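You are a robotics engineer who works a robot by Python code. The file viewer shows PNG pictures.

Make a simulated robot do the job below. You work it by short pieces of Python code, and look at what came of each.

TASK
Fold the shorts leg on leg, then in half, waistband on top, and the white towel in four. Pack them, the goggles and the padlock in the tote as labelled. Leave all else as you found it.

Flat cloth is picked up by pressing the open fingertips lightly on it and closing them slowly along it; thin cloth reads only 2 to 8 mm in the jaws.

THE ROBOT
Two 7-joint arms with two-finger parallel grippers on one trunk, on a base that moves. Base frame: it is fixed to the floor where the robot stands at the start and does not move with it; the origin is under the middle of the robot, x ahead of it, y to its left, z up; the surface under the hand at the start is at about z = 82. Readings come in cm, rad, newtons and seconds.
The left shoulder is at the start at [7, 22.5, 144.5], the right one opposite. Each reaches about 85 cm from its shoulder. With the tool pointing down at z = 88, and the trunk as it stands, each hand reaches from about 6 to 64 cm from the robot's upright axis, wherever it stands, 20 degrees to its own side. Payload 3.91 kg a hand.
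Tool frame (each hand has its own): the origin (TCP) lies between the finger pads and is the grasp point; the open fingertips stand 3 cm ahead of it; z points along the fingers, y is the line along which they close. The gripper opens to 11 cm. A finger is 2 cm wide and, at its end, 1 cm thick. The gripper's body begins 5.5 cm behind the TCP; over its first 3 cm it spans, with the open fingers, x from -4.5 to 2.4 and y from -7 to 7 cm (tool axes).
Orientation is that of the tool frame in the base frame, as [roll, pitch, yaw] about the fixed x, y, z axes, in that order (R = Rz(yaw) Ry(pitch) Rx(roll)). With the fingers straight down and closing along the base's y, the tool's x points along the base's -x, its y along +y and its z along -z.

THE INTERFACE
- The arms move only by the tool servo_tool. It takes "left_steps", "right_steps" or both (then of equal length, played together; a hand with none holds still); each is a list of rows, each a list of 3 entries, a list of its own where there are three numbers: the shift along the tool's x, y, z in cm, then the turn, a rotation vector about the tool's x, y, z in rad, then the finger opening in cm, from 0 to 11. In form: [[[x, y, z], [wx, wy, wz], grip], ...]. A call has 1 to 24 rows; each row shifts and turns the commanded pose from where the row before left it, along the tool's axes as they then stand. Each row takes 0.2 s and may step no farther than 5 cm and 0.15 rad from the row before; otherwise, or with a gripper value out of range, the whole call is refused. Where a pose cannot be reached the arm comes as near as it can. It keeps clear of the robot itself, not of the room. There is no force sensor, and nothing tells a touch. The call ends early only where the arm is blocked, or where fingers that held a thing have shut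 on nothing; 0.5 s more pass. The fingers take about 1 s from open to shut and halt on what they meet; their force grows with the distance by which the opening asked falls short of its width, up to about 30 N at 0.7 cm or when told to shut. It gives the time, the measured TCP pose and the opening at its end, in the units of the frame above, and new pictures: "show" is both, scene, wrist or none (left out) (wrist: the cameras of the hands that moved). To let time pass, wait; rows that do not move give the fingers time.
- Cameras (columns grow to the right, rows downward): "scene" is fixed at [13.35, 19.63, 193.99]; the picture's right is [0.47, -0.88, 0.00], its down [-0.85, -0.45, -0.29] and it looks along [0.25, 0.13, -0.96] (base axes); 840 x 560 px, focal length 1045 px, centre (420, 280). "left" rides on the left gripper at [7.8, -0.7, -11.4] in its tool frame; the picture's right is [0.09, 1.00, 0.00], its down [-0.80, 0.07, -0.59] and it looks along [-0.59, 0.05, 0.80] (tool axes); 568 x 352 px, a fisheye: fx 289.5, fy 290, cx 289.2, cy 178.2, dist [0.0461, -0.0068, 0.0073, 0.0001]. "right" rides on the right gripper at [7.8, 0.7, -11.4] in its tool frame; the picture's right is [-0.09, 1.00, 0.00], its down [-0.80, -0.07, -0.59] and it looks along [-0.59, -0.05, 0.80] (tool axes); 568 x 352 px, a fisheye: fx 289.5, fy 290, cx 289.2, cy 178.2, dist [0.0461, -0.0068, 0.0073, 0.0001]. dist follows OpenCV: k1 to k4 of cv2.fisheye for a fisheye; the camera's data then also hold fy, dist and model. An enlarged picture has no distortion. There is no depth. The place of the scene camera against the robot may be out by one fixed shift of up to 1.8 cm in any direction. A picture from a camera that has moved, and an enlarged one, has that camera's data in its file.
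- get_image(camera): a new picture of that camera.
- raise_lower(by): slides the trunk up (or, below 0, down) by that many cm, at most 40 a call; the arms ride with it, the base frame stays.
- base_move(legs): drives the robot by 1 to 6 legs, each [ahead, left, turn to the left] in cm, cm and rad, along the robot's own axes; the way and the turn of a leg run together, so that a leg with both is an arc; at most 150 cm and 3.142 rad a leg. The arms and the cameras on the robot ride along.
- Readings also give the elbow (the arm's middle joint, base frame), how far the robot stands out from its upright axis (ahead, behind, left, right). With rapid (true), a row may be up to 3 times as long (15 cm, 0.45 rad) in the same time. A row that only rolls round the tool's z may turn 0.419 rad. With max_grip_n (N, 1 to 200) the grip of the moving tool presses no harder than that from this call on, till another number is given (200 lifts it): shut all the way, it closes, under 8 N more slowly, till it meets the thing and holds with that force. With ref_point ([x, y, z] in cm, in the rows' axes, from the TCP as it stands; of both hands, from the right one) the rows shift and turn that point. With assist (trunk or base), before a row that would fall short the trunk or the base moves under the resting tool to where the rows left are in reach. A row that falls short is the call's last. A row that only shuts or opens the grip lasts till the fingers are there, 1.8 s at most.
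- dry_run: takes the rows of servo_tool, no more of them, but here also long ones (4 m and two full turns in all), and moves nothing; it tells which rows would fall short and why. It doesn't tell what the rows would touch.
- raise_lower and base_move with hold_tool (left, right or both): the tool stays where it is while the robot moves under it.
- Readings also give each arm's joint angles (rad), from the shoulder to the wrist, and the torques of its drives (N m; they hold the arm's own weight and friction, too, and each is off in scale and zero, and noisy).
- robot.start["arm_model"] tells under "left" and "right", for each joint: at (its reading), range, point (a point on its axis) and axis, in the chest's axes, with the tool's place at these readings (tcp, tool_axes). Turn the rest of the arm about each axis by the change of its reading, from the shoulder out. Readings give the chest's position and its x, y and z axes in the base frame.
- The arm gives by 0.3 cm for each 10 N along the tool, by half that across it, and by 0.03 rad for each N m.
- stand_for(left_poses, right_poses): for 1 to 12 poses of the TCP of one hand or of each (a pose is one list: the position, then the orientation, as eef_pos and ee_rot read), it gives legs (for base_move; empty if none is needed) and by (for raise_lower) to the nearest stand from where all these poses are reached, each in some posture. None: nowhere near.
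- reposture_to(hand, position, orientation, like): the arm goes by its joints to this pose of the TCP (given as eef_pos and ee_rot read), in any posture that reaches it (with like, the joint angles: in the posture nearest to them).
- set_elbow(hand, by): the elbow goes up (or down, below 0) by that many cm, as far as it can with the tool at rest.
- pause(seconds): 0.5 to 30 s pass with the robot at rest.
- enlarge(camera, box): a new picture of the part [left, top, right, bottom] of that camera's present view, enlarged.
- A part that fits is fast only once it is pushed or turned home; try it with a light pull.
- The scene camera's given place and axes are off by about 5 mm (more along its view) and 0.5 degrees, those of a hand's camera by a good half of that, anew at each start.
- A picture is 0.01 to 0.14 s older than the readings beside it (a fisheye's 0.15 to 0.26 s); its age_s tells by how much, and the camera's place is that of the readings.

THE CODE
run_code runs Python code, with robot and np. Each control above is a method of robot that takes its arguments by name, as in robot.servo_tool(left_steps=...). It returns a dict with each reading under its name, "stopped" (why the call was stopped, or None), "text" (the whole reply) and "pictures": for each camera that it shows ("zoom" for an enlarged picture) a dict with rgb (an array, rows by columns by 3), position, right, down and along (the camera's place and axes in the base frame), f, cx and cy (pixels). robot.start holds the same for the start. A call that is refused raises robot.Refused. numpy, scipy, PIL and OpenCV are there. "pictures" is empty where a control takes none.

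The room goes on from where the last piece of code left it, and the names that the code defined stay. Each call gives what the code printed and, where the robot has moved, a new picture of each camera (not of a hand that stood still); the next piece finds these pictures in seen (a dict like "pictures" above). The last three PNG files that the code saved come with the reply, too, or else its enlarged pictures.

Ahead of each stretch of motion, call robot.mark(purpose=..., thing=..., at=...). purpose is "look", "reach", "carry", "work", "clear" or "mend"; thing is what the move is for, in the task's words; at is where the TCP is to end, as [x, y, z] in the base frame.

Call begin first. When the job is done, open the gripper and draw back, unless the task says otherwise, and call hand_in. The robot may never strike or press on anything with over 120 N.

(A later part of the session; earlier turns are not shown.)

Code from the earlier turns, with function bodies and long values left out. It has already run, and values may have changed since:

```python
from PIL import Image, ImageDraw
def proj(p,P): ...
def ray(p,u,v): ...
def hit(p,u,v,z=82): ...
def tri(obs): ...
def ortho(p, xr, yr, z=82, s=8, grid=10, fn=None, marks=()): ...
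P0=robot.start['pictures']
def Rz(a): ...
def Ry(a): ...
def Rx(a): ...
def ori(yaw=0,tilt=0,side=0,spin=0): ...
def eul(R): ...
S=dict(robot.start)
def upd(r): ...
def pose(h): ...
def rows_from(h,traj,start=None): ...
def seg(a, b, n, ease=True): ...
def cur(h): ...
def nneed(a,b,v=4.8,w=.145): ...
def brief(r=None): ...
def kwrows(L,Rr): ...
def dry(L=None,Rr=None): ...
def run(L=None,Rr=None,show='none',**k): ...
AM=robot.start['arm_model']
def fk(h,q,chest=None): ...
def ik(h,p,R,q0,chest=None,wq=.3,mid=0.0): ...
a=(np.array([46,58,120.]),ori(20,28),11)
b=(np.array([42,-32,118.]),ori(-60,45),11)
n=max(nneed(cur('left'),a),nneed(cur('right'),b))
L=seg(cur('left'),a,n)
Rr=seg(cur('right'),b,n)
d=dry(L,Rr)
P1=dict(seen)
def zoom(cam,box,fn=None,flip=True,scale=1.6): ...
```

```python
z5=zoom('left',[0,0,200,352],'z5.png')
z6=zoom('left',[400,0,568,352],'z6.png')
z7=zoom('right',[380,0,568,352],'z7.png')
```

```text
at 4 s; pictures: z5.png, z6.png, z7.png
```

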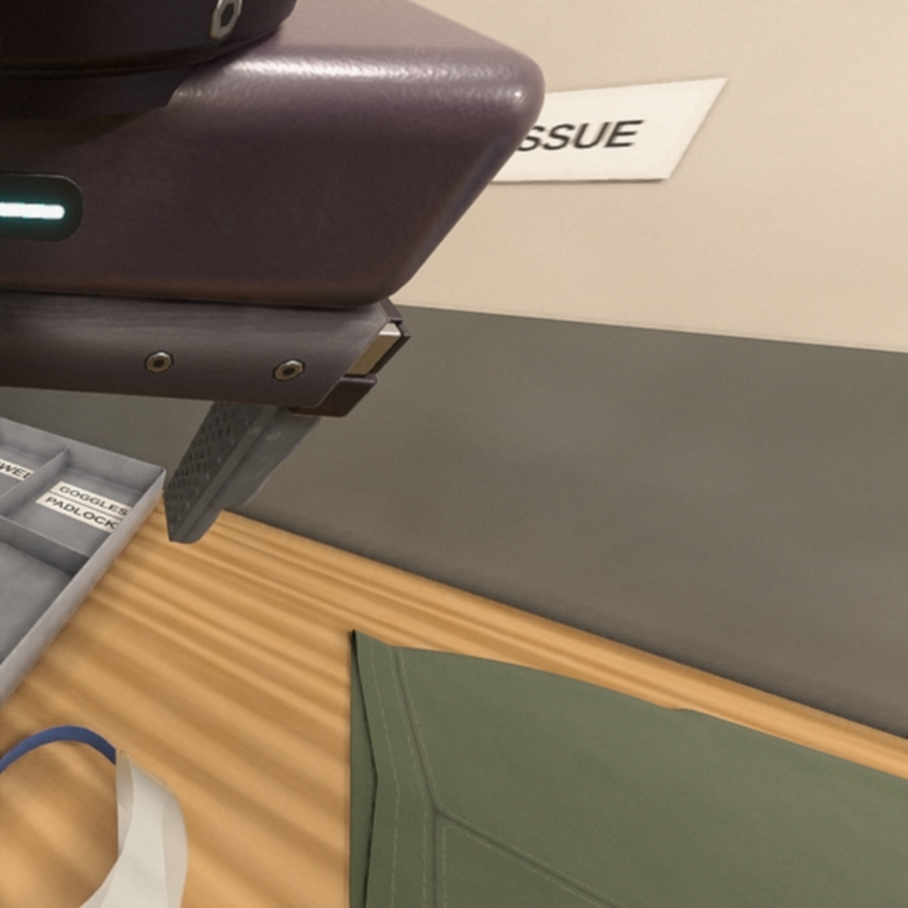

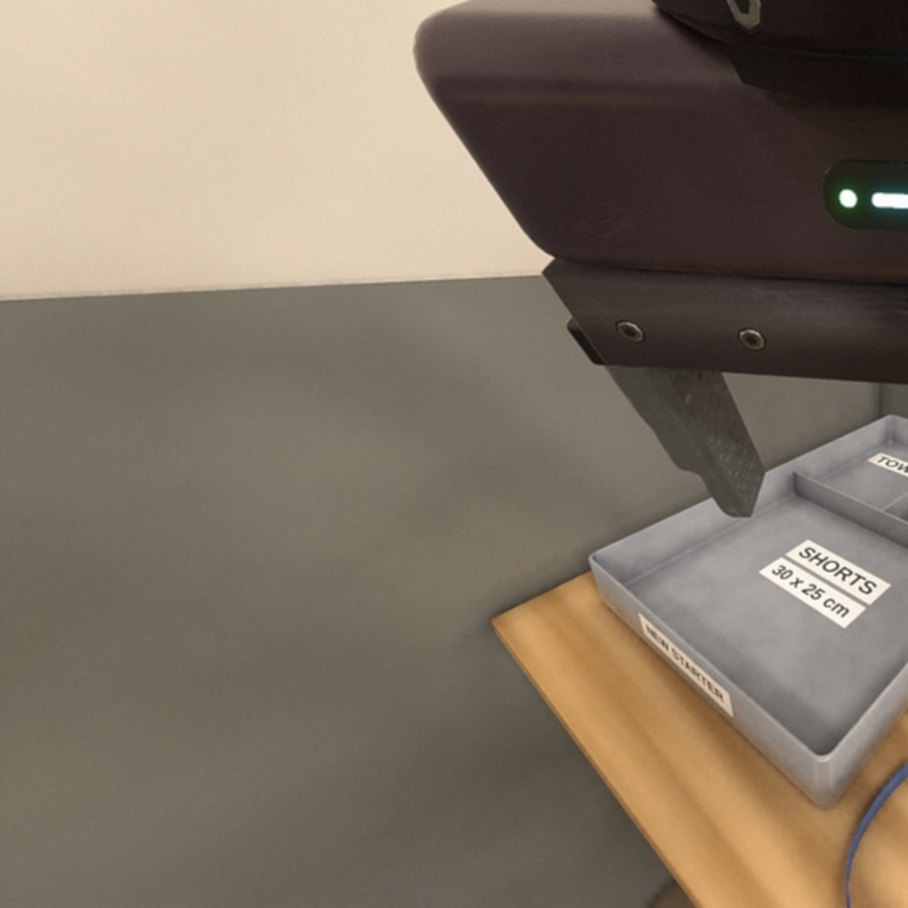

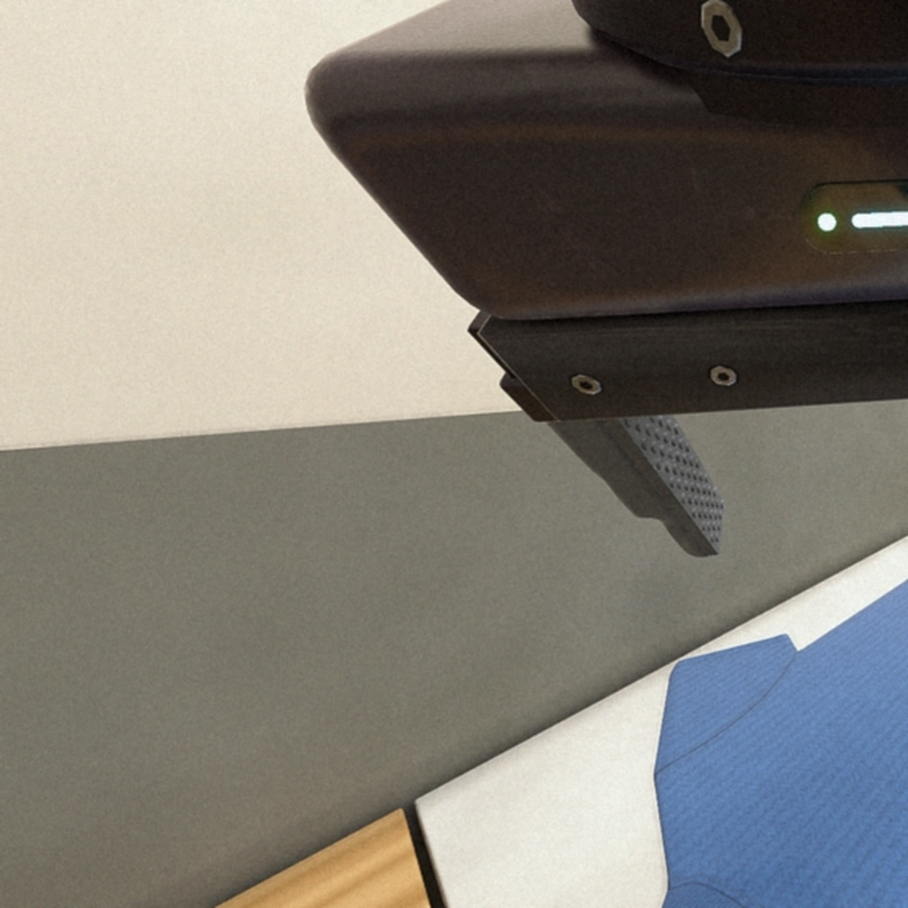

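```python
zb=zoom('scene',[380,440,700,560],'z1.png',scale=1.2)
ps=P1['scene']
# table front edge from scene picture
im=ps['rgb'].astype(int); pts=[]
for c in range(70,660,20):
    col=im[:,c]; m=(col[:,0]>175)&(col[:,0]-col[:,2]>60)
    rr=np.where(m)[0]
    if len(rr): pts.append(hit(ps,c,rr.max()+.5,82))
pts=np.array(pts); k=np.polyfit(pts[:,1],pts[:,0],1); print(k,np.degrees(np.arctan(k[0])),np.round(pts[:,0]-np.polyval(k,pts[:,1]),2))
# triangulate padlock corners etc. for table height
for nm,obs in {'waistcorner':[(P0['scene'],462,204),(P0['right'],1299/2.5,293/2.5)],'crotch':[(P0['scene'],771,231),(P0['right'],755/2.5,510/2.5),(P0['left'],112/2.5,595/2.5)]}.items(): print(nm,tri(obs))
```

```text
[ 0.19043048 30.03347426] 10.78177051644705 [ 0.18  0.15  0.21  0.18  0.15  0.12  0.09 -0.13 -0.07 -0.19 -0.22 -0.25
 -0.28 -0.22 -0.24 -0.27 -0.3   0.12  0.09  0.06  0.12  0.09  0.06  0.12
  0.09  0.06  0.12  0.09  0.06  0.03]
waistcorner (array([52.11868115, 35.14491207, 83.62402065]), [0.45451156886016186, 0.4545115688601569])
crotch (array([65.98433087,  3.10929747, 81.99168177]), [0.6856874193534185, 0.5567803374374807, 0.4237001627983595])
at 4 s; pictures: z1.png
```

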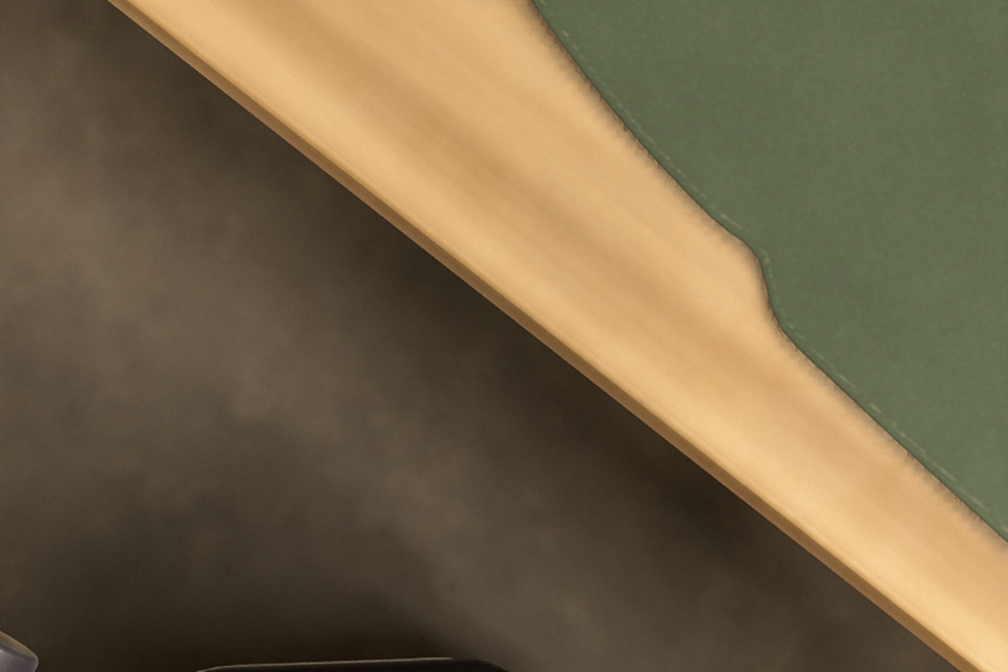

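```python
TH=-10.8; RT=Rz(TH)
def W(u,v,z=82.): return RT@np.array([u,v,z],float)
def T(p): return RT.T@np.asarray(p,float)
def tp(p):
    q=dict(p)
    for k in('position','right','down','along'): q[k]=RT.T@np.asarray(p[k])
    return q
def ot(yaw=0,tilt=0,side=0,spin=0): return ori(yaw+TH,tilt,side,spin)
a=ortho(tp(P1['scene']),(20,110),(-25,85),s=9,fn='o_s.png')
b=ortho(tp(P1['left']),(20,110),(15,130),s=9,fn='o_l.png')
c=ortho(tp(P0['left']),(20,110),(-25,85),s=9,fn='o_r.png')
for tilt in (0,20,35):
    lp=[W(80,40,84.5).tolist()+eul(ot(0,tilt))]; rp=[W(92,2,84.5).tolist()+eul(ot(0,tilt))]
    r=robot.stand_for(left_poses=lp,right_poses=rp); print(tilt,r)
```

```text
0 {'stopped': None, 'text': 'legs: [[30.0, 7.5, 0.0]]\nby: -40.0', 'legs': [[30.0, 7.5, 0.0]], 'by': -40.0, 'pictures': {}}
20 {'stopped': None, 'text': 'legs: [[30.0, 0.0, 0.0]]\nby: -20.0', 'legs': [[30.0, 0.0, 0.0]], 'by': -20.0, 'pictures': {}}
35 {'stopped': None, 'text': 'legs: [[22.5, 7.5, 0.0]]\nby: -30.0', 'legs': [[22.5, 7.5, 0.0]], 'by': -30.0, 'pictures': {}}
at 4 s; pictures: scene, o_s.png, o_l.png, o_r.png
```

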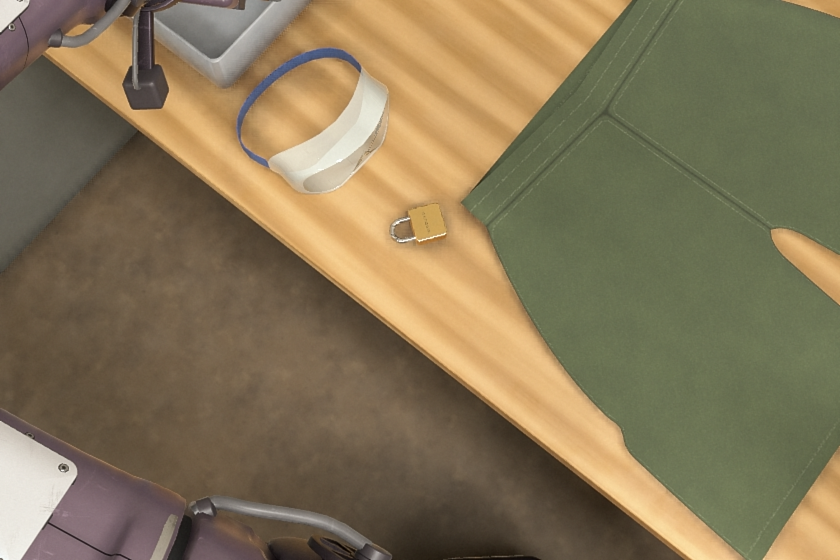

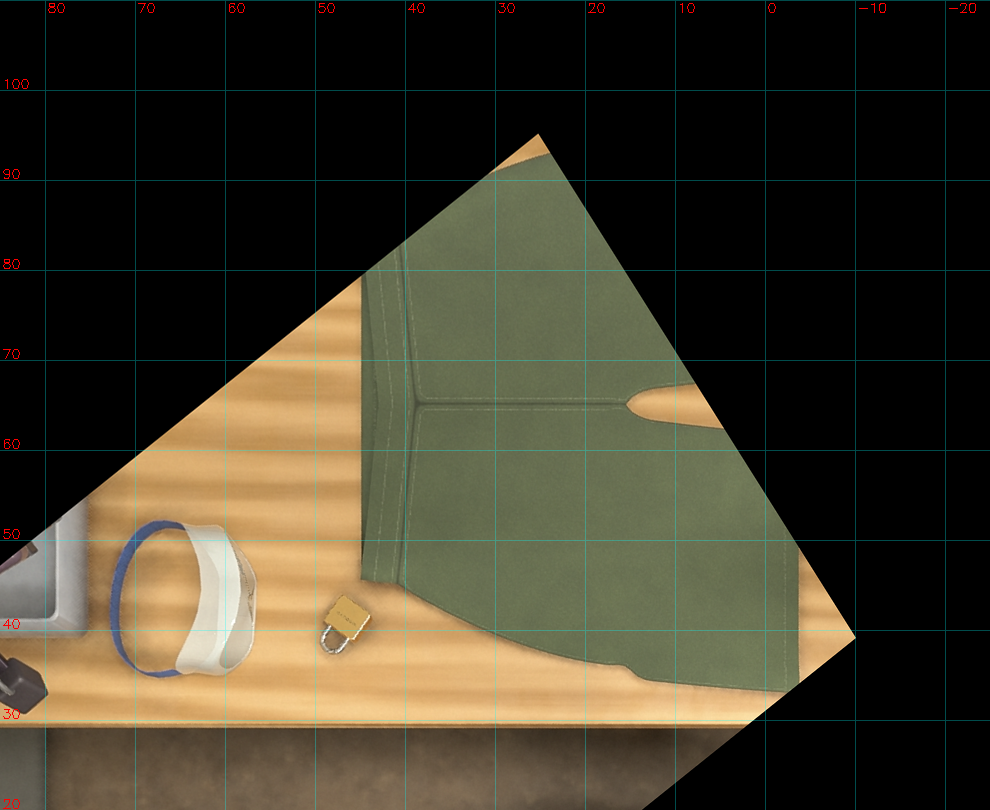

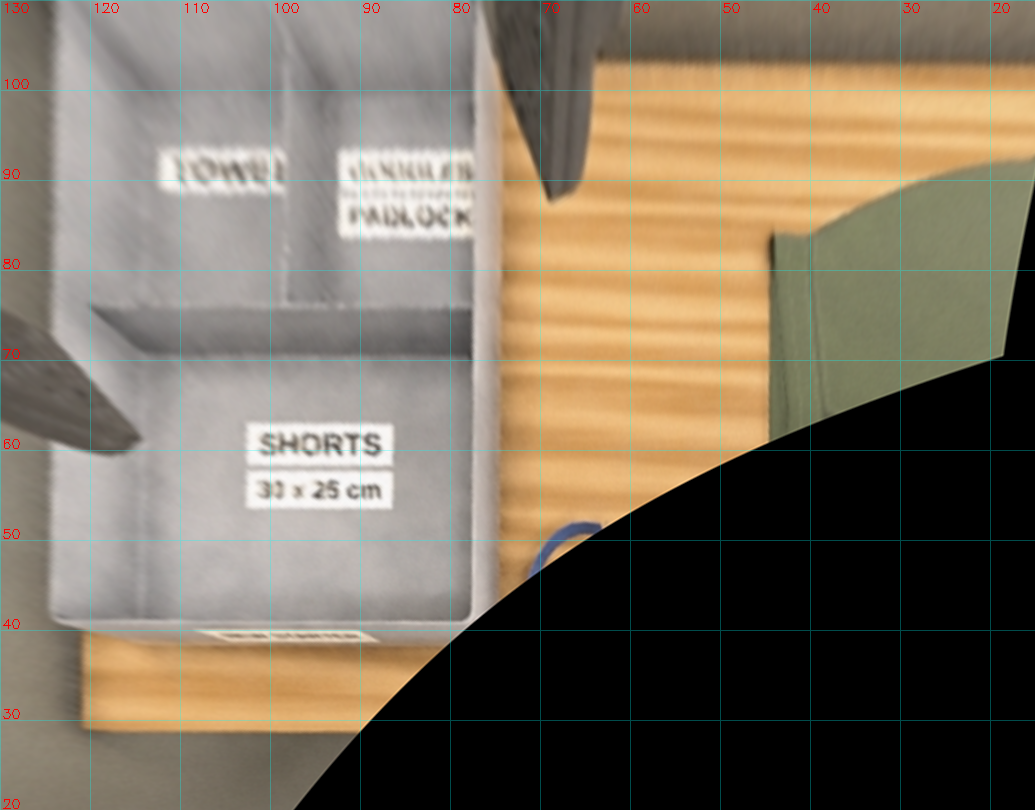

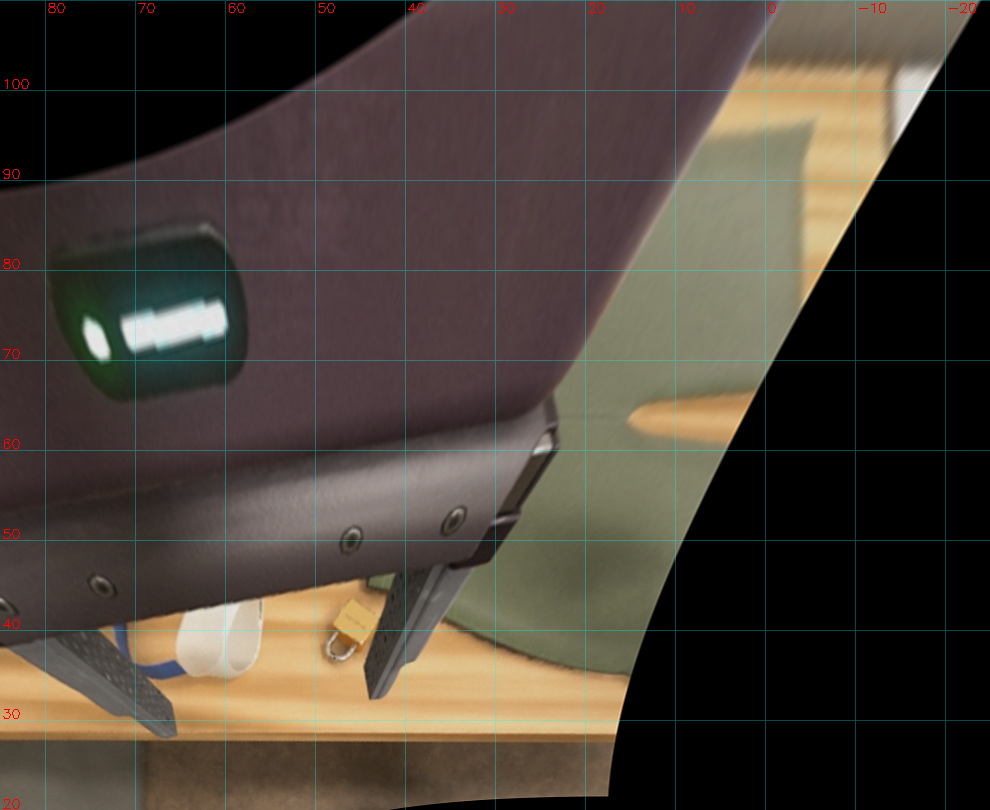

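```python
def drylong(h,wps):
    r=robot.dry_run(**{h+'_steps':rows_from(h,wps)}); return r['text']
for z in (70,80,90,100):
    wps=[(np.array([40,15,100.]),ori(0),5),(np.array([30,0,z*1.]),ori(0),5)]+[(np.array([x,0,z*1.]),ori(0),5) for x in range(28,-14,-2)]
    print(z,drylong('left',wps)[:420]); print()
```

```text
70 left hand would fall short: row 15, 16, 17, 18, 19, 20, 21, 22, 23 (row 15: the arm would meet the robot's body; short by 0.9 cm and 0.0 rad; no clear posture reaches the last pose from here; it does with the base 10.0 cm ahead and 0.0 to the left and the trunk moved by -15.0; with assist the robot looks for a place from which the rows are in reach)

80 left hand would fall short: row 15, 16, 17, 18, 19, 20, 21, 22, 23 (row 15: the arm would meet the robot's body; short by 0.6 cm and 0.0 rad; no clear posture reaches the last pose from here; it does with the base 10.0 cm ahead and 0.0 to the left; with assist the robot looks for a place from which the rows are in reach)

90 left hand would fall short: row 15, 16, 17, 18, 19, 20, 21, 22, 23 (row 15: the arm would meet the robot's body; short by 0.5 cm and 0.0 rad; no clear posture reaches the last pose from here; it does with the base 10.0 cm ahead and 0.0 to the left; with assist the robot looks for a place from which the rows are in reach)

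100 left hand would fall short: row 2, 3, 4, 5, 6, 7, 8, 9, 10, 11, 12, 13, 14, 15, 16, 17, 18, 19, 20, 21, 22, 23 (row 2: joint 5, 7 at its end (1 is at the shoulder); short by 2.2 cm and 0.0 rad; no clear posture reaches the last pose from here; it does with the base 10.0 cm ahead and 0.0 to the left; with assist the robot looks for a place from which the rows are in reach)
at 4 s; pictures: scene
```

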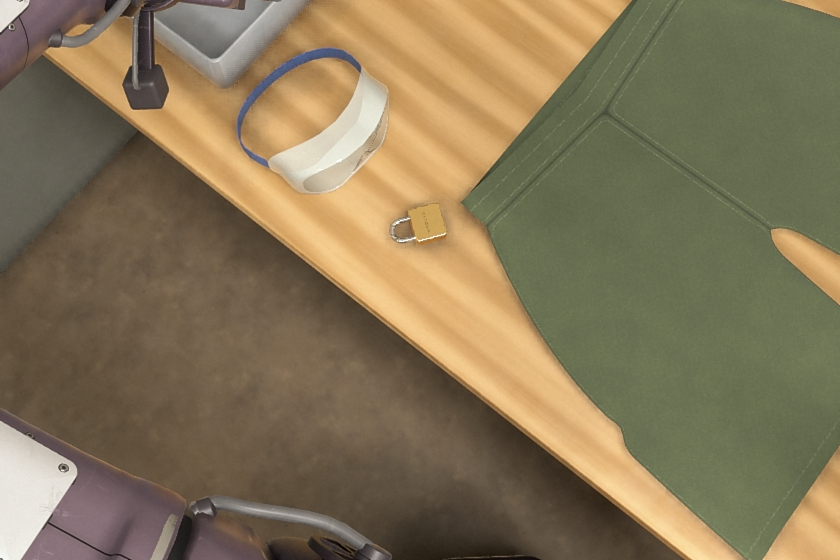

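```python
for z in (100,106,112,118,124,130):
    o=ori(-100,80,0,0)
    wps=[(np.array([40,20,110.]),ori(-50,50),1),(np.array([30,2,z*1.]),o,1)]+[(np.array([x,2,z*1.]),o,1) for x in range(28,-14,-2)]
    t=drylong('left',wps); print(z,t[:30],t[28:40],t[t.find('('):][:120]); 
def chest_at(u,v,head,dz):
    R=Rz(TH+head); return W(u,v,144.48+dz)+R@np.array([.41,.48,0]),R
for u0,dz in [(18,-20),(22,-15),(22,-25),(25,-20)]:
  for tilt in (0,10,20):
    ch=chest_at(u0,20,0,dz); out=[]
    for h,p,q0 in [('left',W(81,40,85),[1,.8,-.8,.6,-.3,-1,.8]),('right',W(93,2,85),[1,.8,-.8,.6,-.3,-1,.8])]:
        q,e,ea,pts=ik(h,p,ot(0,tilt),q0,ch,wq=.1); out.append((h,round(e,2),np.round(q,2)))
    print(u0,dz,tilt,out)
```

```text
100 left hand would fall short: ro row 17, 18,  (row 17: the arm would meet the robot's body; short by 1.1 cm and 0.0 rad; no clear posture reaches the last pose from h
106 left hand would fall short: ro row 17, 18,  (row 17: the arm would meet the robot's body; short by 1.2 cm and 0.0 rad; the last pose is in reach with the trunk move
112 left hand would fall short: ro row 17, 18,  (row 17: the arm would meet the robot's body; short by 1.2 cm and 0.0 rad; the last pose is in reach with the trunk move
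118 left hand would fall short: ro row 15, 16,  (row 15: joint 1, 4, 5 at its end (1 is at the shoulder); short by 0.3 cm and 0.0 rad; the last pose is in reach with th
124 left hand would fall short: ro row 7, 8, 9, (row 7: joint 4 at its end (1 is at the shoulder); short by 1.6 cm and 0.0 rad; the last pose is in reach with the trunk
130 left hand would fall short: ro row 5, 6, 7, (row 5: joint 4 at its end (1 is at the shoulder); short by 1.9 cm and 0.0 rad; the last pose is in reach with the trunk
18 -20 0 [('left', np.float64(0.0), array([ 0.98,  0.13, -0.21,  0.54, -1.32, -1.31,  1.32])), ('right', np.float64(3.72), array([ 1.2 , -0.06, -0.03,  0.12,  0.  , -1.26,  0.06]))]
18 -20 10 [('left', np.float64(0.0), array([ 0.85,  0.26, -0.41,  0.87, -1.34, -1.11,  1.49])), ('right', np.float64(1.51), array([ 1.19, -0.06, -0.04,  0.12,  0.  , -1.11,  0.07]))]
18 -20 20 [('left', np.float64(0.0), array([ 0.67,  0.34, -0.41,  1.17, -1.13, -1.09,  1.4 ])), ('right', np.float64(0.0), array([ 1.11,  0.03, -0.34,  0.26, -0.44, -0.95,  0.6 ]))]
22 -15 0 [('left', np.float64(0.0), array([ 0.77,  0.16, -0.2 ,  0.76, -1.32, -1.31,  1.35])), ('right', np.float64(2.17), array([ 1.12, -0.06, -0.03,  0.12,  0.  , -1.2 ,  0.07]))]
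22 -15 10 [('left', np.float64(0.0), array([ 0.63,  0.27, -0.33,  1.06, -1.22, -1.16,  1.4 ])), ('right', np.float64(0.0), array([ 1.09, -0.05, -0.1 ,  0.14, -0.1 , -1.06,  0.19]))]
22 -15 20 [('left', np.float64(0.0), array([ 0.51,  0.4 , -0.47,  1.29, -0.99, -1.04,  1.36])), ('right', np.float64(0.0), array([ 0.97,  0.15, -0.62,  0.49, -0.7 , -0.82,  1.02]))]
22 -25 0 [('left', np.float64(0.0), array([ 0.55, -0.08,  0.09,  1.32, -0.35, -1.89,  0.3 ])), ('right', np.float64(0.0), array([ 1.25, -0.04, -0.05,  0.16, -0.19, -1.4 ,  0.24]))]
22 -25 10 [('left', np.float64(0.0), array([ 0.44, -0.06,  0.06,  1.48, -0.39, -1.76,  0.34])), ('right', np.float64(0.0), array([ 1.11,  0.08, -0.24,  0.45, -0.87, -1.26,  0.93]))]
22 -25 20 [('left', np.float64(0.0), array([ 0.37, -0.02,  0.09,  1.56, -0.78, -1.59,  0.69])), ('right', np.float64(0.0), array([ 0.94,  0.17, -0.35,  0.79, -0.93, -1.16,  1.1 ]))]
25 -20 0 [('left', np.float64(0.0), array([ 0.41, -0.06,  0.07,  1.38, -0.37, -1.81,  0.32])), ('right', np.float64(0.0), array([ 1.12,  0.03, -0.16,  0.26, -0.68, -1.32,  0.71]))]
25 -20 10 [('left', np.float64(0.0), array([ 0.31, -0.04,  0.06,  1.51, -0.49, -1.66,  0.44])), ('right', np.float64(0.0), array([ 0.95,  0.12, -0.31,  0.61, -0.95, -1.2 ,  1.06]))]
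25 -20 20 [('left', np.float64(0.0), array([ 0.46,  0.37, -0.3 ,  1.47, -1.35, -1.17,  1.61])), ('right', np.float64(0.0), array([ 0.84,  0.25, -0.5 ,  0.89, -0.96, -1.03,  1.24]))]
at 4 s; pictures: scene
```

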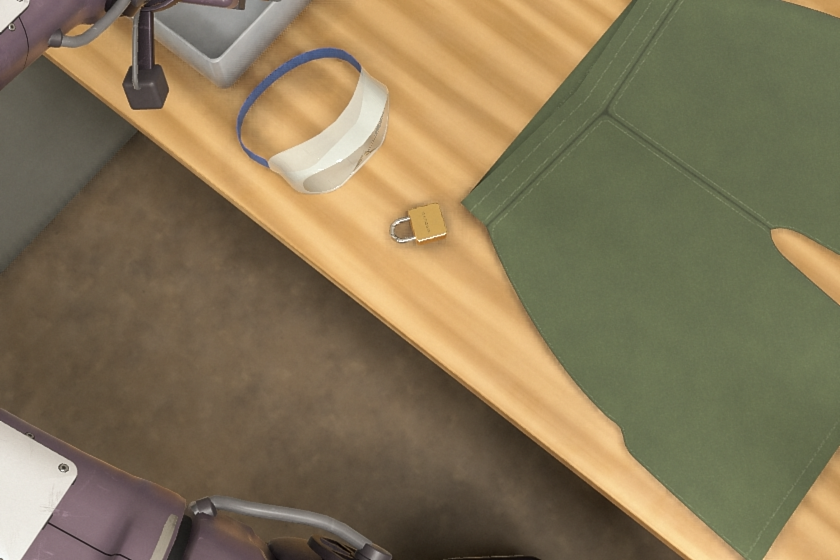

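```python
def gam(im,g=.55): return (255*(im/255.)**g).astype(np.uint8)
a=ortho(tp(P0['left']),(-20,110),(-60,160),z=0,s=4,grid=20); b=ortho(tp(P1['scene']),(-20,110),(-60,160),z=0,s=4,grid=20)
Image.fromarray(np.vstack([gam(a),gam(b)])).save('o_f.png')
def sidebyside(ps,ur,vr,z=82,s=10,fn='sbs.png',grid=5):
    Image.fromarray(np.hstack([ortho(tp(p),ur,vr,z=z,s=s,grid=grid) for p in ps])).save(fn)
sidebyside([P0['left'],P1['left']],(22,62),(75,127),s=12)
```

```text
at 4 s; pictures: o_f.png, sbs.png
```

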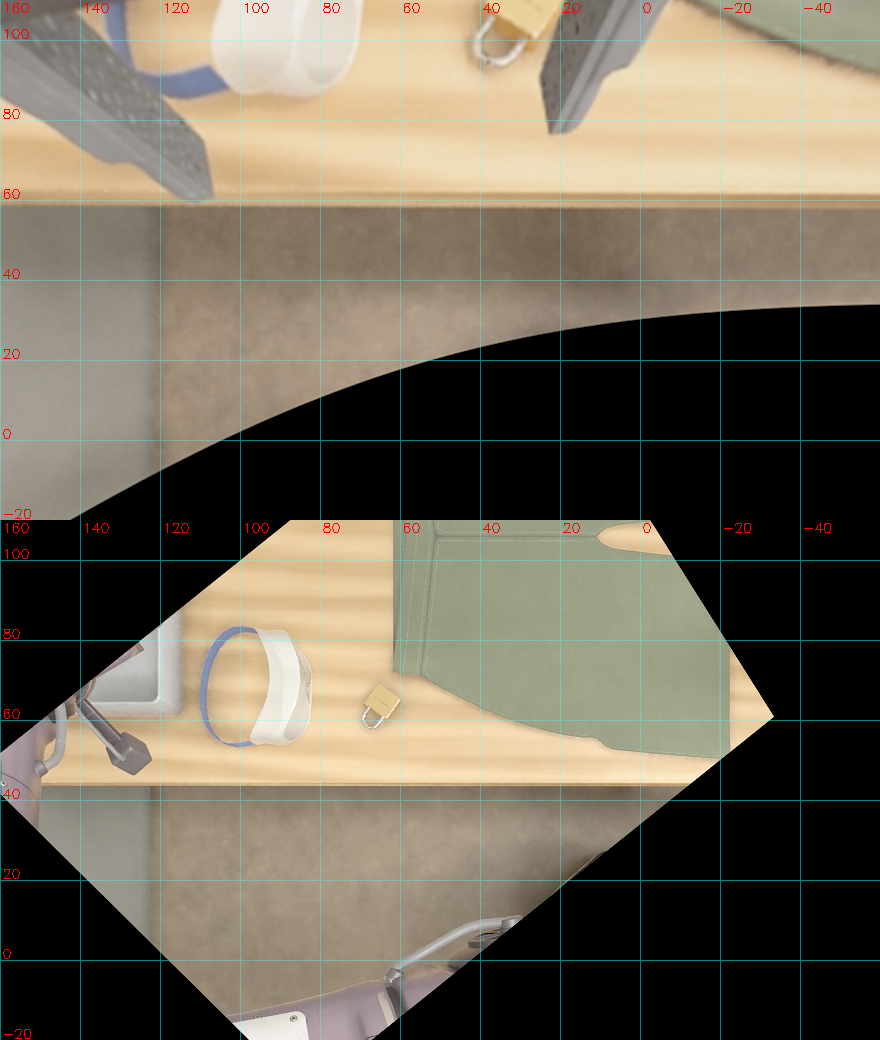

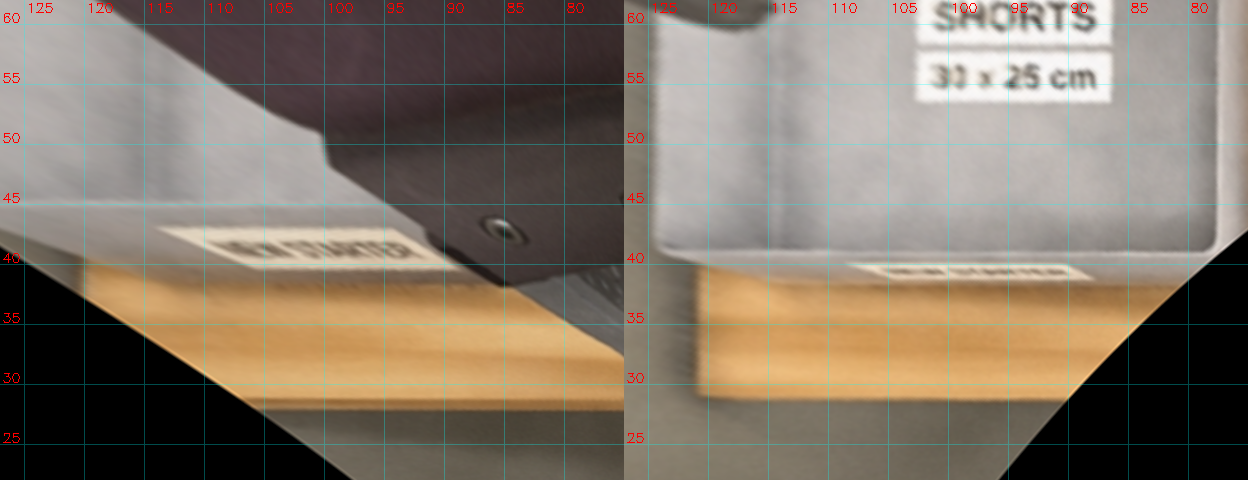

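```python
def base_T():
    x,y,h=S['robot x, y, heading']; p=T([x,y,0]); return p[0],p[1],np.degrees(h)-TH
def leg_to(u,v,head=0,start=None):
    u0,v0,h0=start or base_T(); d=Rz(-h0)@np.array([u-u0,v-v0,0]); a=np.radians(head-h0)
    k=1 if abs(a)<1e-6 else (a/2)/np.sin(a/2)
    e=Rz(-np.degrees(a)/2)@d*k
    return [float(e[0]),float(e[1]),float(a)]
def tb():
    print('base(T)',np.round(base_T(),2),[ (h,np.round(T(S[h+'_eef_pos']),2).tolist(),S[h+'_gripper_width']) for h in('left','right')])
lg=leg_to(25,19); print(lg)
robot.mark(purpose='reach',thing='shorts',at=W(94,0,85).tolist())
r=upd(robot.base_move(legs=[lg])); brief(); tb(); P2=r['pictures']
if not r['stopped']:
    r=upd(robot.raise_lower(by=-18)); brief(); tb()
```

```text
[26.677808075144764, 16.732381243380644, -0.1864955592153876]
t 6.5 stopped None base [27.63, 14.69, -0.182] trunk [-94.0, 0.0] out [50.0, 26.0, 65.0, 55.0]
left [83.31, 63.32, 120.06] [-3.138, 0.489, -2.972] w 10.99 q [0.136, 1.943, -0.531, 1.751, -0.693, 0.054, 2.119] elb [44.1, 63.3, 154.6]
right [63.3, -24.5, 118.02] [3.138, 0.787, 1.913] w 10.99 q [0.236, 1.056, -0.738, 2.306, 0.428, -1.937, 1.431] elb [31.1, -34.8, 129.41]
base(T) [24.39 19.61  0.37] [('left', [69.97, 77.81, 120.06], 10.99), ('right', [66.77, -12.2, 118.02], 10.99)]
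t 9.3 stopped None base [27.62, 14.69, -0.182] trunk [-76.0, 18.0] out [50.0, 26.0, 65.0, 56.0]
left [83.13, 63.31, 102.18] [-3.138, 0.49, -2.972] w 10.99 q [0.138, 1.943, -0.529, 1.749, -0.695, 0.056, 2.119] elb [44.1, 63.3, 136.6]
right [63.15, -24.51, 100.08] [3.136, 0.787, 1.911] w 10.99 q [0.237, 1.054, -0.737, 2.307, 0.426, -1.939, 1.431] elb [31.1, -34.7, 111.3]
base(T) [24.38 19.61  0.37] [('left', [69.79, 77.77, 102.18], 10.99), ('right', [66.62, -12.24, 100.08], 10.99)]
at 9 s; pictures: scene, right, left
```

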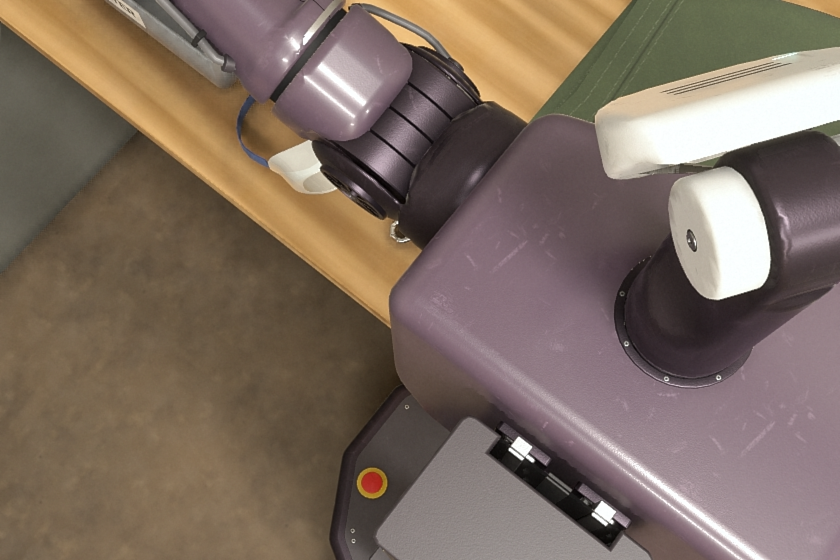

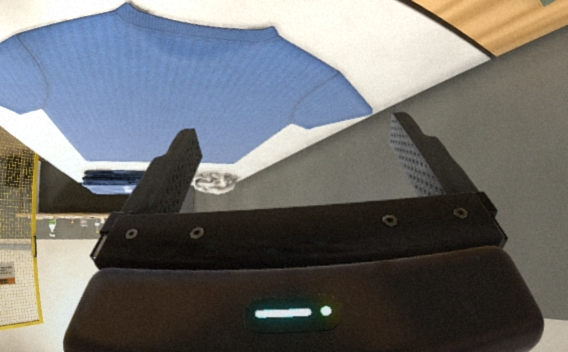

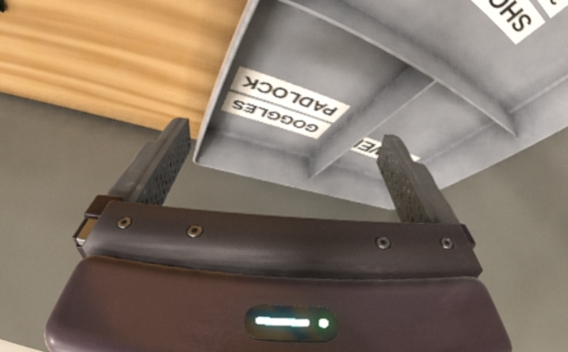

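```python
P3=dict(seen)
zt=zoom('left',[180,0,568,220],'z1.png')
sidebyside([P1['left'],P3['left']],(60,110),(68,122),z=89,s=11)
a=(W(82,39.5,95),ot(0,5),4.5); b=(W(90,0,95),ot(0,12),4.5)
n=max(nneed(cur('left'),a),nneed(cur('right'),b)); print(n)
L=seg(cur('left'),a,n); Rr=seg(cur('right'),b,n)
d=dry(L,Rr)
```

```text
11
left hand would fall short: row 10, 11 (row 10: joint 1, 2 at its end (1 is at the shoulder); short by 2.5 cm and 0.035 rad; another posture of the arm reaches the last pose; with assist the robot looks for a place from which the rows are in reach)
at 9 s; pictures: scene, z1.png, sbs.png
```

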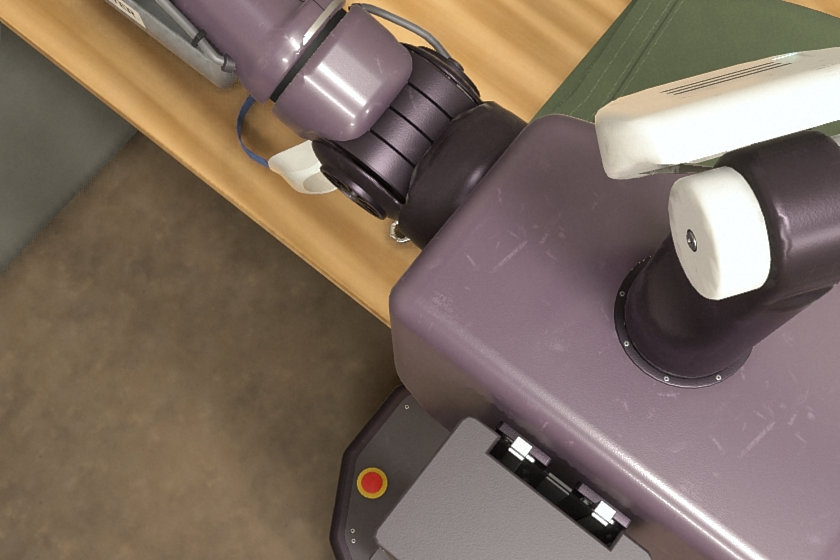

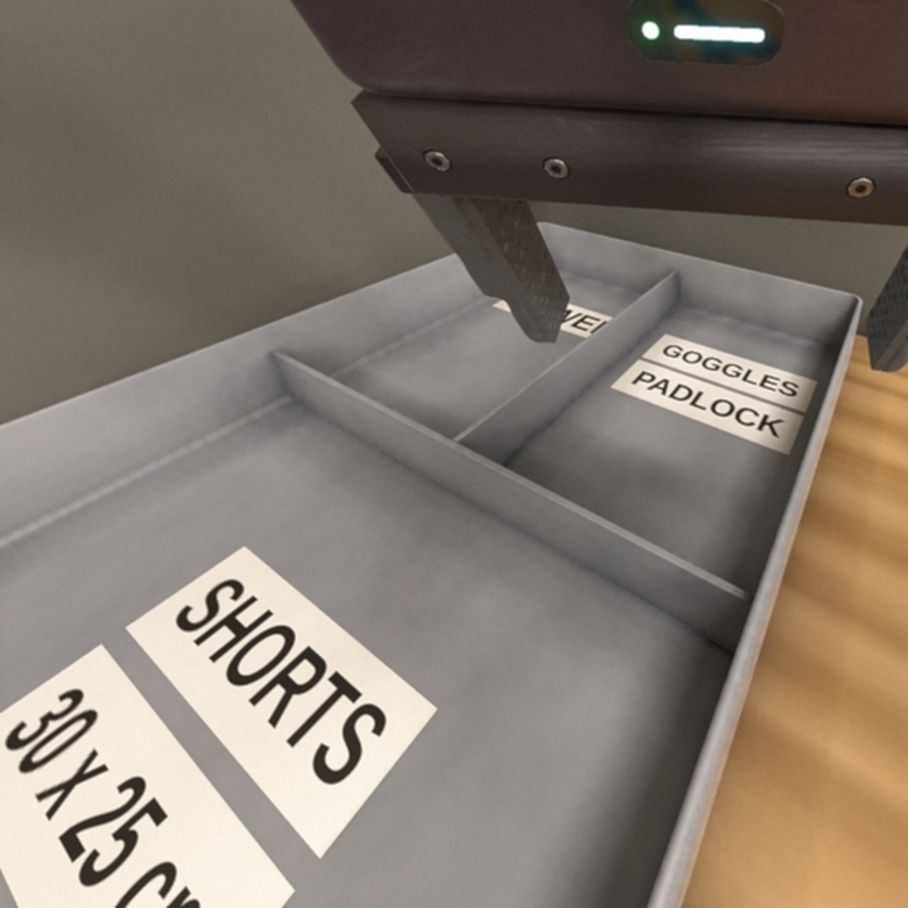

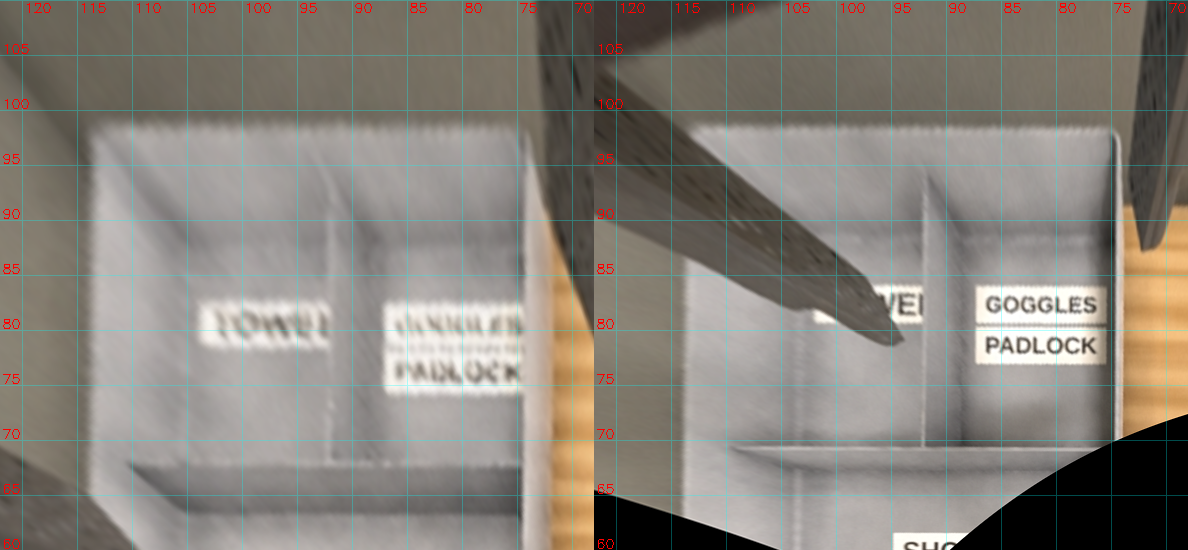

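```python
def postures(h,p,R,chest=None,n=24,seed=0):
    rg=np.array(AM[h]['range']); rs=np.random.RandomState(seed); out=[]
    for i in range(n):
        q0=rg[:,0]+(rg[:,1]-rg[:,0])*(.15+.7*rs.rand(7))
        q,e,ea,pts=ik(h,p,R,q0,chest,wq=.05,mid=.6)
        if e<.1 and ea<.01 and not any(np.abs(q-o[0]).max()<.25 for o in out):
            out.append((q,np.min(np.minimum(q-rg[:,0],rg[:,1]-q)),T(pts[3])))
    out.sort(key=lambda o:-o[1])
    for q,m,el in out: print(np.round(q,2),'margin',round(m,2),'elbow',np.round(el))
    return out
pl=postures('left',W(82,39.5,96),ot(0,5))
print()
pr=postures('right',W(90,0,95),ot(0,12))
def jpath(h,q1):
    q0=np.array(S[h+'_joint angles'])
    for t in np.linspace(0,1,9):
        P,Q,pts=fk(h,q0+(q1-q0)*t); print(np.round(T(P),1),np.round(T(Q[:,2]),2),'elb',np.round(T(pts[3])))
jpath('left',pl[0][0])
```

```text
[ 1.74  0.54 -2.    1.37 -1.2   0.15  2.4 ] margin 0.26 elbow [ 58.  56. 130.]
[ 0.5   0.04 -0.17  1.52  0.31 -1.94 -0.15] margin 0.06 elbow [ 47.  43. 101.]

[ 0.65 -0.02 -0.06  1.25  0.03 -1.69  0.04] margin 0.32 elbow [ 51.  -2. 104.]
[ 0.69 -0.03  0.08  1.2  -0.56 -1.69  0.51] margin 0.32 elbow [ 52.  -2. 105.]
[ 0.66 -0.02 -0.12  1.23  0.28 -1.69 -0.16] margin 0.32 elbow [ 52.  -2. 104.]
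[ 1.59  0.42 -1.84  1.01 -1.19  0.03  2.2 ] margin 0.28 elbow [ 60. -13. 127.]
[ 1.88 -0.38  2.5   1.16  0.75  0.41 -2.47] margin 0.02 elbow [ 59.   7. 134.]
[ 69.5  77.5 102.5] [ 0.44  0.16 -0.88] elb [ 31.  70. 137.]
[68.4 75.2 97. ] [ 0.41  0.04 -0.91] elb [ 31.  72. 131.]
[69.3 70.  92. ] [ 0.37 -0.11 -0.92] elb [ 33.  72. 126.]
[71.3 62.8 88.7] [ 0.32 -0.25 -0.92] elb [ 36.  71. 123.]
[73.6 55.1 87.3] [ 0.24 -0.34 -0.91] elb [ 41.  70. 120.]
[75.7 48.1 87.6] [ 0.15 -0.37 -0.92] elb [ 46.  67. 120.]
[77.5 42.9 89.2] [ 0.08 -0.32 -0.94] elb [ 51.  64. 122.]
[79.5 40.  91.9] [ 0.05 -0.19 -0.98] elb [ 55.  60. 125.]
[82.  39.5 96. ] [ 0.09  0.   -1.  ] elb [ 58.  56. 130.]
at 9 s; pictures: none, as the robot has not moved
```

```python
def plan(h,wps,ns=None,start=None):
    a=start or cur(h); out=[]
    for i,b in enumerate(wps):
        b=(np.asarray(b[0],float),b[1],b[2])
        out+=seg(a,b,ns[i] if ns else nneed(a,b)); a=b
    return out
def dq(L=None,Rr=None):
    return robot.dry_run(**kwrows(L,Rr))['text'][:260]
for tilt,yaw,n in [(5,0,18),(15,0,12),(15,0,18),(25,0,12),(10,20,12),(10,-20,12)]:
    print(tilt,yaw,n,dq(plan('left',[(W(82,39.5,94),ot(yaw,tilt),4.5),(W(83,39.5,85),ot(yaw,tilt),4.5)],[n,4])))
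```

```text
5 0 18 left hand would fall short: row 15, 16, 17, 18, 19, 20, 21, 22 (row 15: joint 1, 2 at its end (1 is at the shoulder); short by 0.4 cm and 0.0 rad; another posture of the arm reaches the last pose; with assist the robot looks for a place from which the rows are
15 0 12 left hand would fall short: row 11, 12, 13, 14, 15, 16 (row 11: joint 1, 2 at its end (1 is at the shoulder); short by 0.7 cm and 0.0 rad; another posture of the arm reaches the last pose; with assist the robot looks for a place from which the rows are in reac
15 0 18 left hand would fall short: row 17, 18, 19, 20, 21, 22 (row 17: joint 1, 2 at its end (1 is at the shoulder); short by 1.5 cm and 0.017 rad; another posture of the arm reaches the last pose; with assist the robot looks for a place from which the rows are in re
25 0 12 left hand would fall short: row 12, 13, 14, 15, 16 (row 12: joint 1, 2 at its end (1 is at the shoulder); short by 1.0 cm and 0.0 rad; another posture of the arm reaches the last pose; with assist the robot looks for a place from which the rows are in reach)
10 20 12 left hand would fall short: row 11, 12, 13, 14, 15, 16 (row 11: joint 1, 2 at its end (1 is at the shoulder); short by 3.0 cm and 0.017 rad; another posture of the arm reaches the last pose; with assist the robot looks for a place from which the rows are in re
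10 -20 12 left hand would fall short: row 11, 12, 13, 14, 15, 16 (row 11: joint 1, 2 at its end (1 is at the shoulder); short by 1.0 cm and 0.017 rad; another posture of the arm reaches the last pose; with assist the robot looks for a place from which the rows are in re
at 9 s; pictures: scene
```

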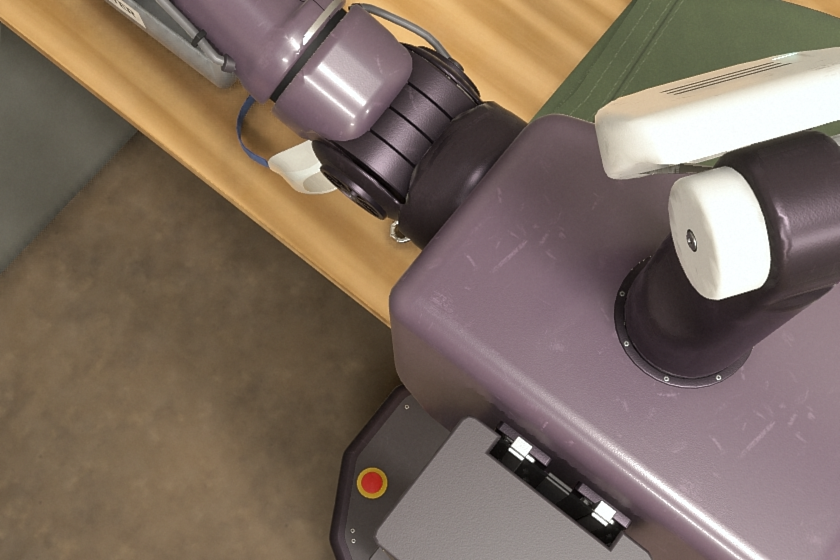

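```python
robot.mark(purpose='reach',thing='shorts',at=W(82,39.5,94).tolist())
r=upd(robot.set_elbow(hand='left',by=-14)); brief()
a=(W(81,39.5,94),ot(0,5),4.5); b=(W(90,0,94),ot(0,10),4.5)
n=max(nneed(cur('left'),a),nneed(cur('right'),b))
L=seg(cur('left'),a,n); Rr=seg(cur('right'),b,n)
t=dq(L+seg(a,(W(83,39.5,85),ot(0,5),4.5),4),Rr+seg(b,(W(94.5,0,85),ot(0,10),4.5),4)); print(t)
if 'short' not in t:
    run(L,Rr); tb()
```

```text
t 13.0 stopped None base [27.62, 14.69, -0.182] trunk [-76.0, 18.0] out [50.0, 26.0, 65.0, 56.0]
left [83.13, 63.33, 102.08] [-3.14, 0.489, -2.972] w 10.99 q [2.389, 1.754, -2.286, 1.667, -1.197, -0.258, 1.798] elb [42.3, 65.1, 122.8]
right [63.18, -24.51, 100.02] [3.138, 0.787, 1.913] w 10.99 q [0.241, 1.056, -0.745, 2.304, 0.431, -1.936, 1.433] elb [31.2, -34.8, 111.5]
every row is in reach
t 17.2 stopped None base [27.62, 14.69, -0.182] trunk [-76.0, 18.0] out [69.0, 26.0, 45.0, 28.0]
left [87.08, 23.69, 94.06] [3.142, 0.092, 2.951] w 4.49 q [1.751, 0.564, -2.054, 1.449, -1.143, 0.122, 2.456] elb [66.9, 45.1, 130.3]
right [88.41, -16.92, 93.97] [-3.14, 0.174, 2.953] w 4.47 q [0.654, -0.026, 0.024, 1.229, -0.283, -1.707, 0.278] elb [50.3, -11.6, 103.9]
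base(T) [24.38 19.61  0.37] [('left', [81.1, 39.59, 94.06], 4.49), ('right', [90.01, -0.05, 93.97], 4.47)]
at 17 s; pictures: scene, right, left
```

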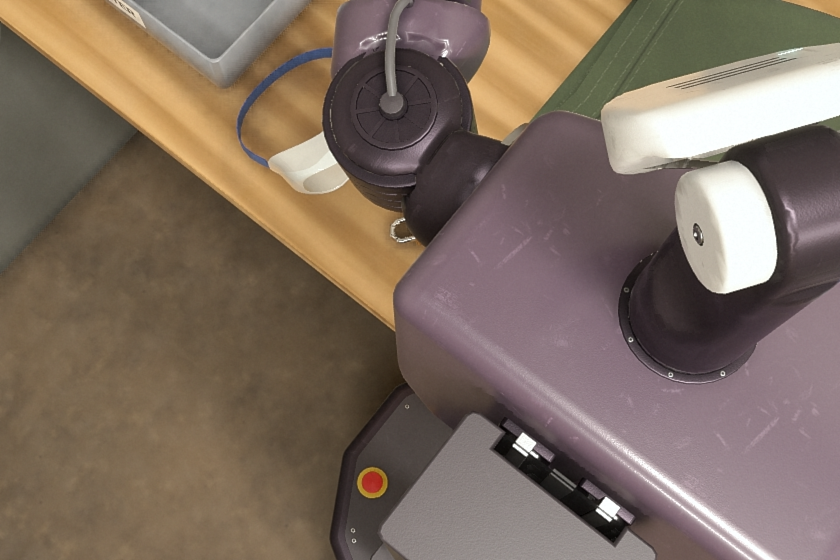

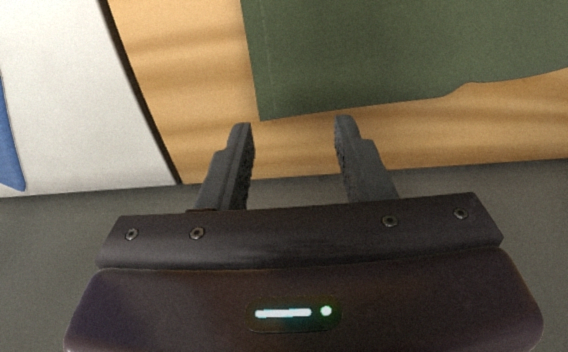

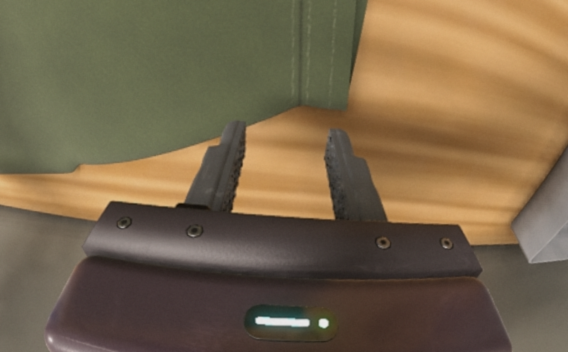

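```python
P4=dict(seen)
a=ortho(tp(P4['left']),(74,104),(10,55),z=82.4,s=20,grid=5); b=ortho(tp(P4['right']),(74,104),(-18,27),z=82.4,s=20,grid=5)
Image.fromarray(np.vstack([a,b])).save('sbs.png')
print(T(hit(P4['right'],260,120,82.4)),T(hit(P4['left'],347,108,82.4)))
print(tri([(P4['right'],461,84),(P4['left'],80,165)]), T(tri([(P4['right'],461,84),(P4['left'],80,165)])[0]))
zz=zoom('left',[220,40,400,160],'z1.png')
```

```text
[95.15363199 -3.00670511 82.4       ] [83.44841103 44.65664663 82.4       ]
(array([93.73706091, -2.06073279, 82.10812113]), [0.03296188233271752, 0.03296188233272456]) [92.46286267 15.54034215 82.10812113]
at 17 s; pictures: sbs.png, z1.png
```

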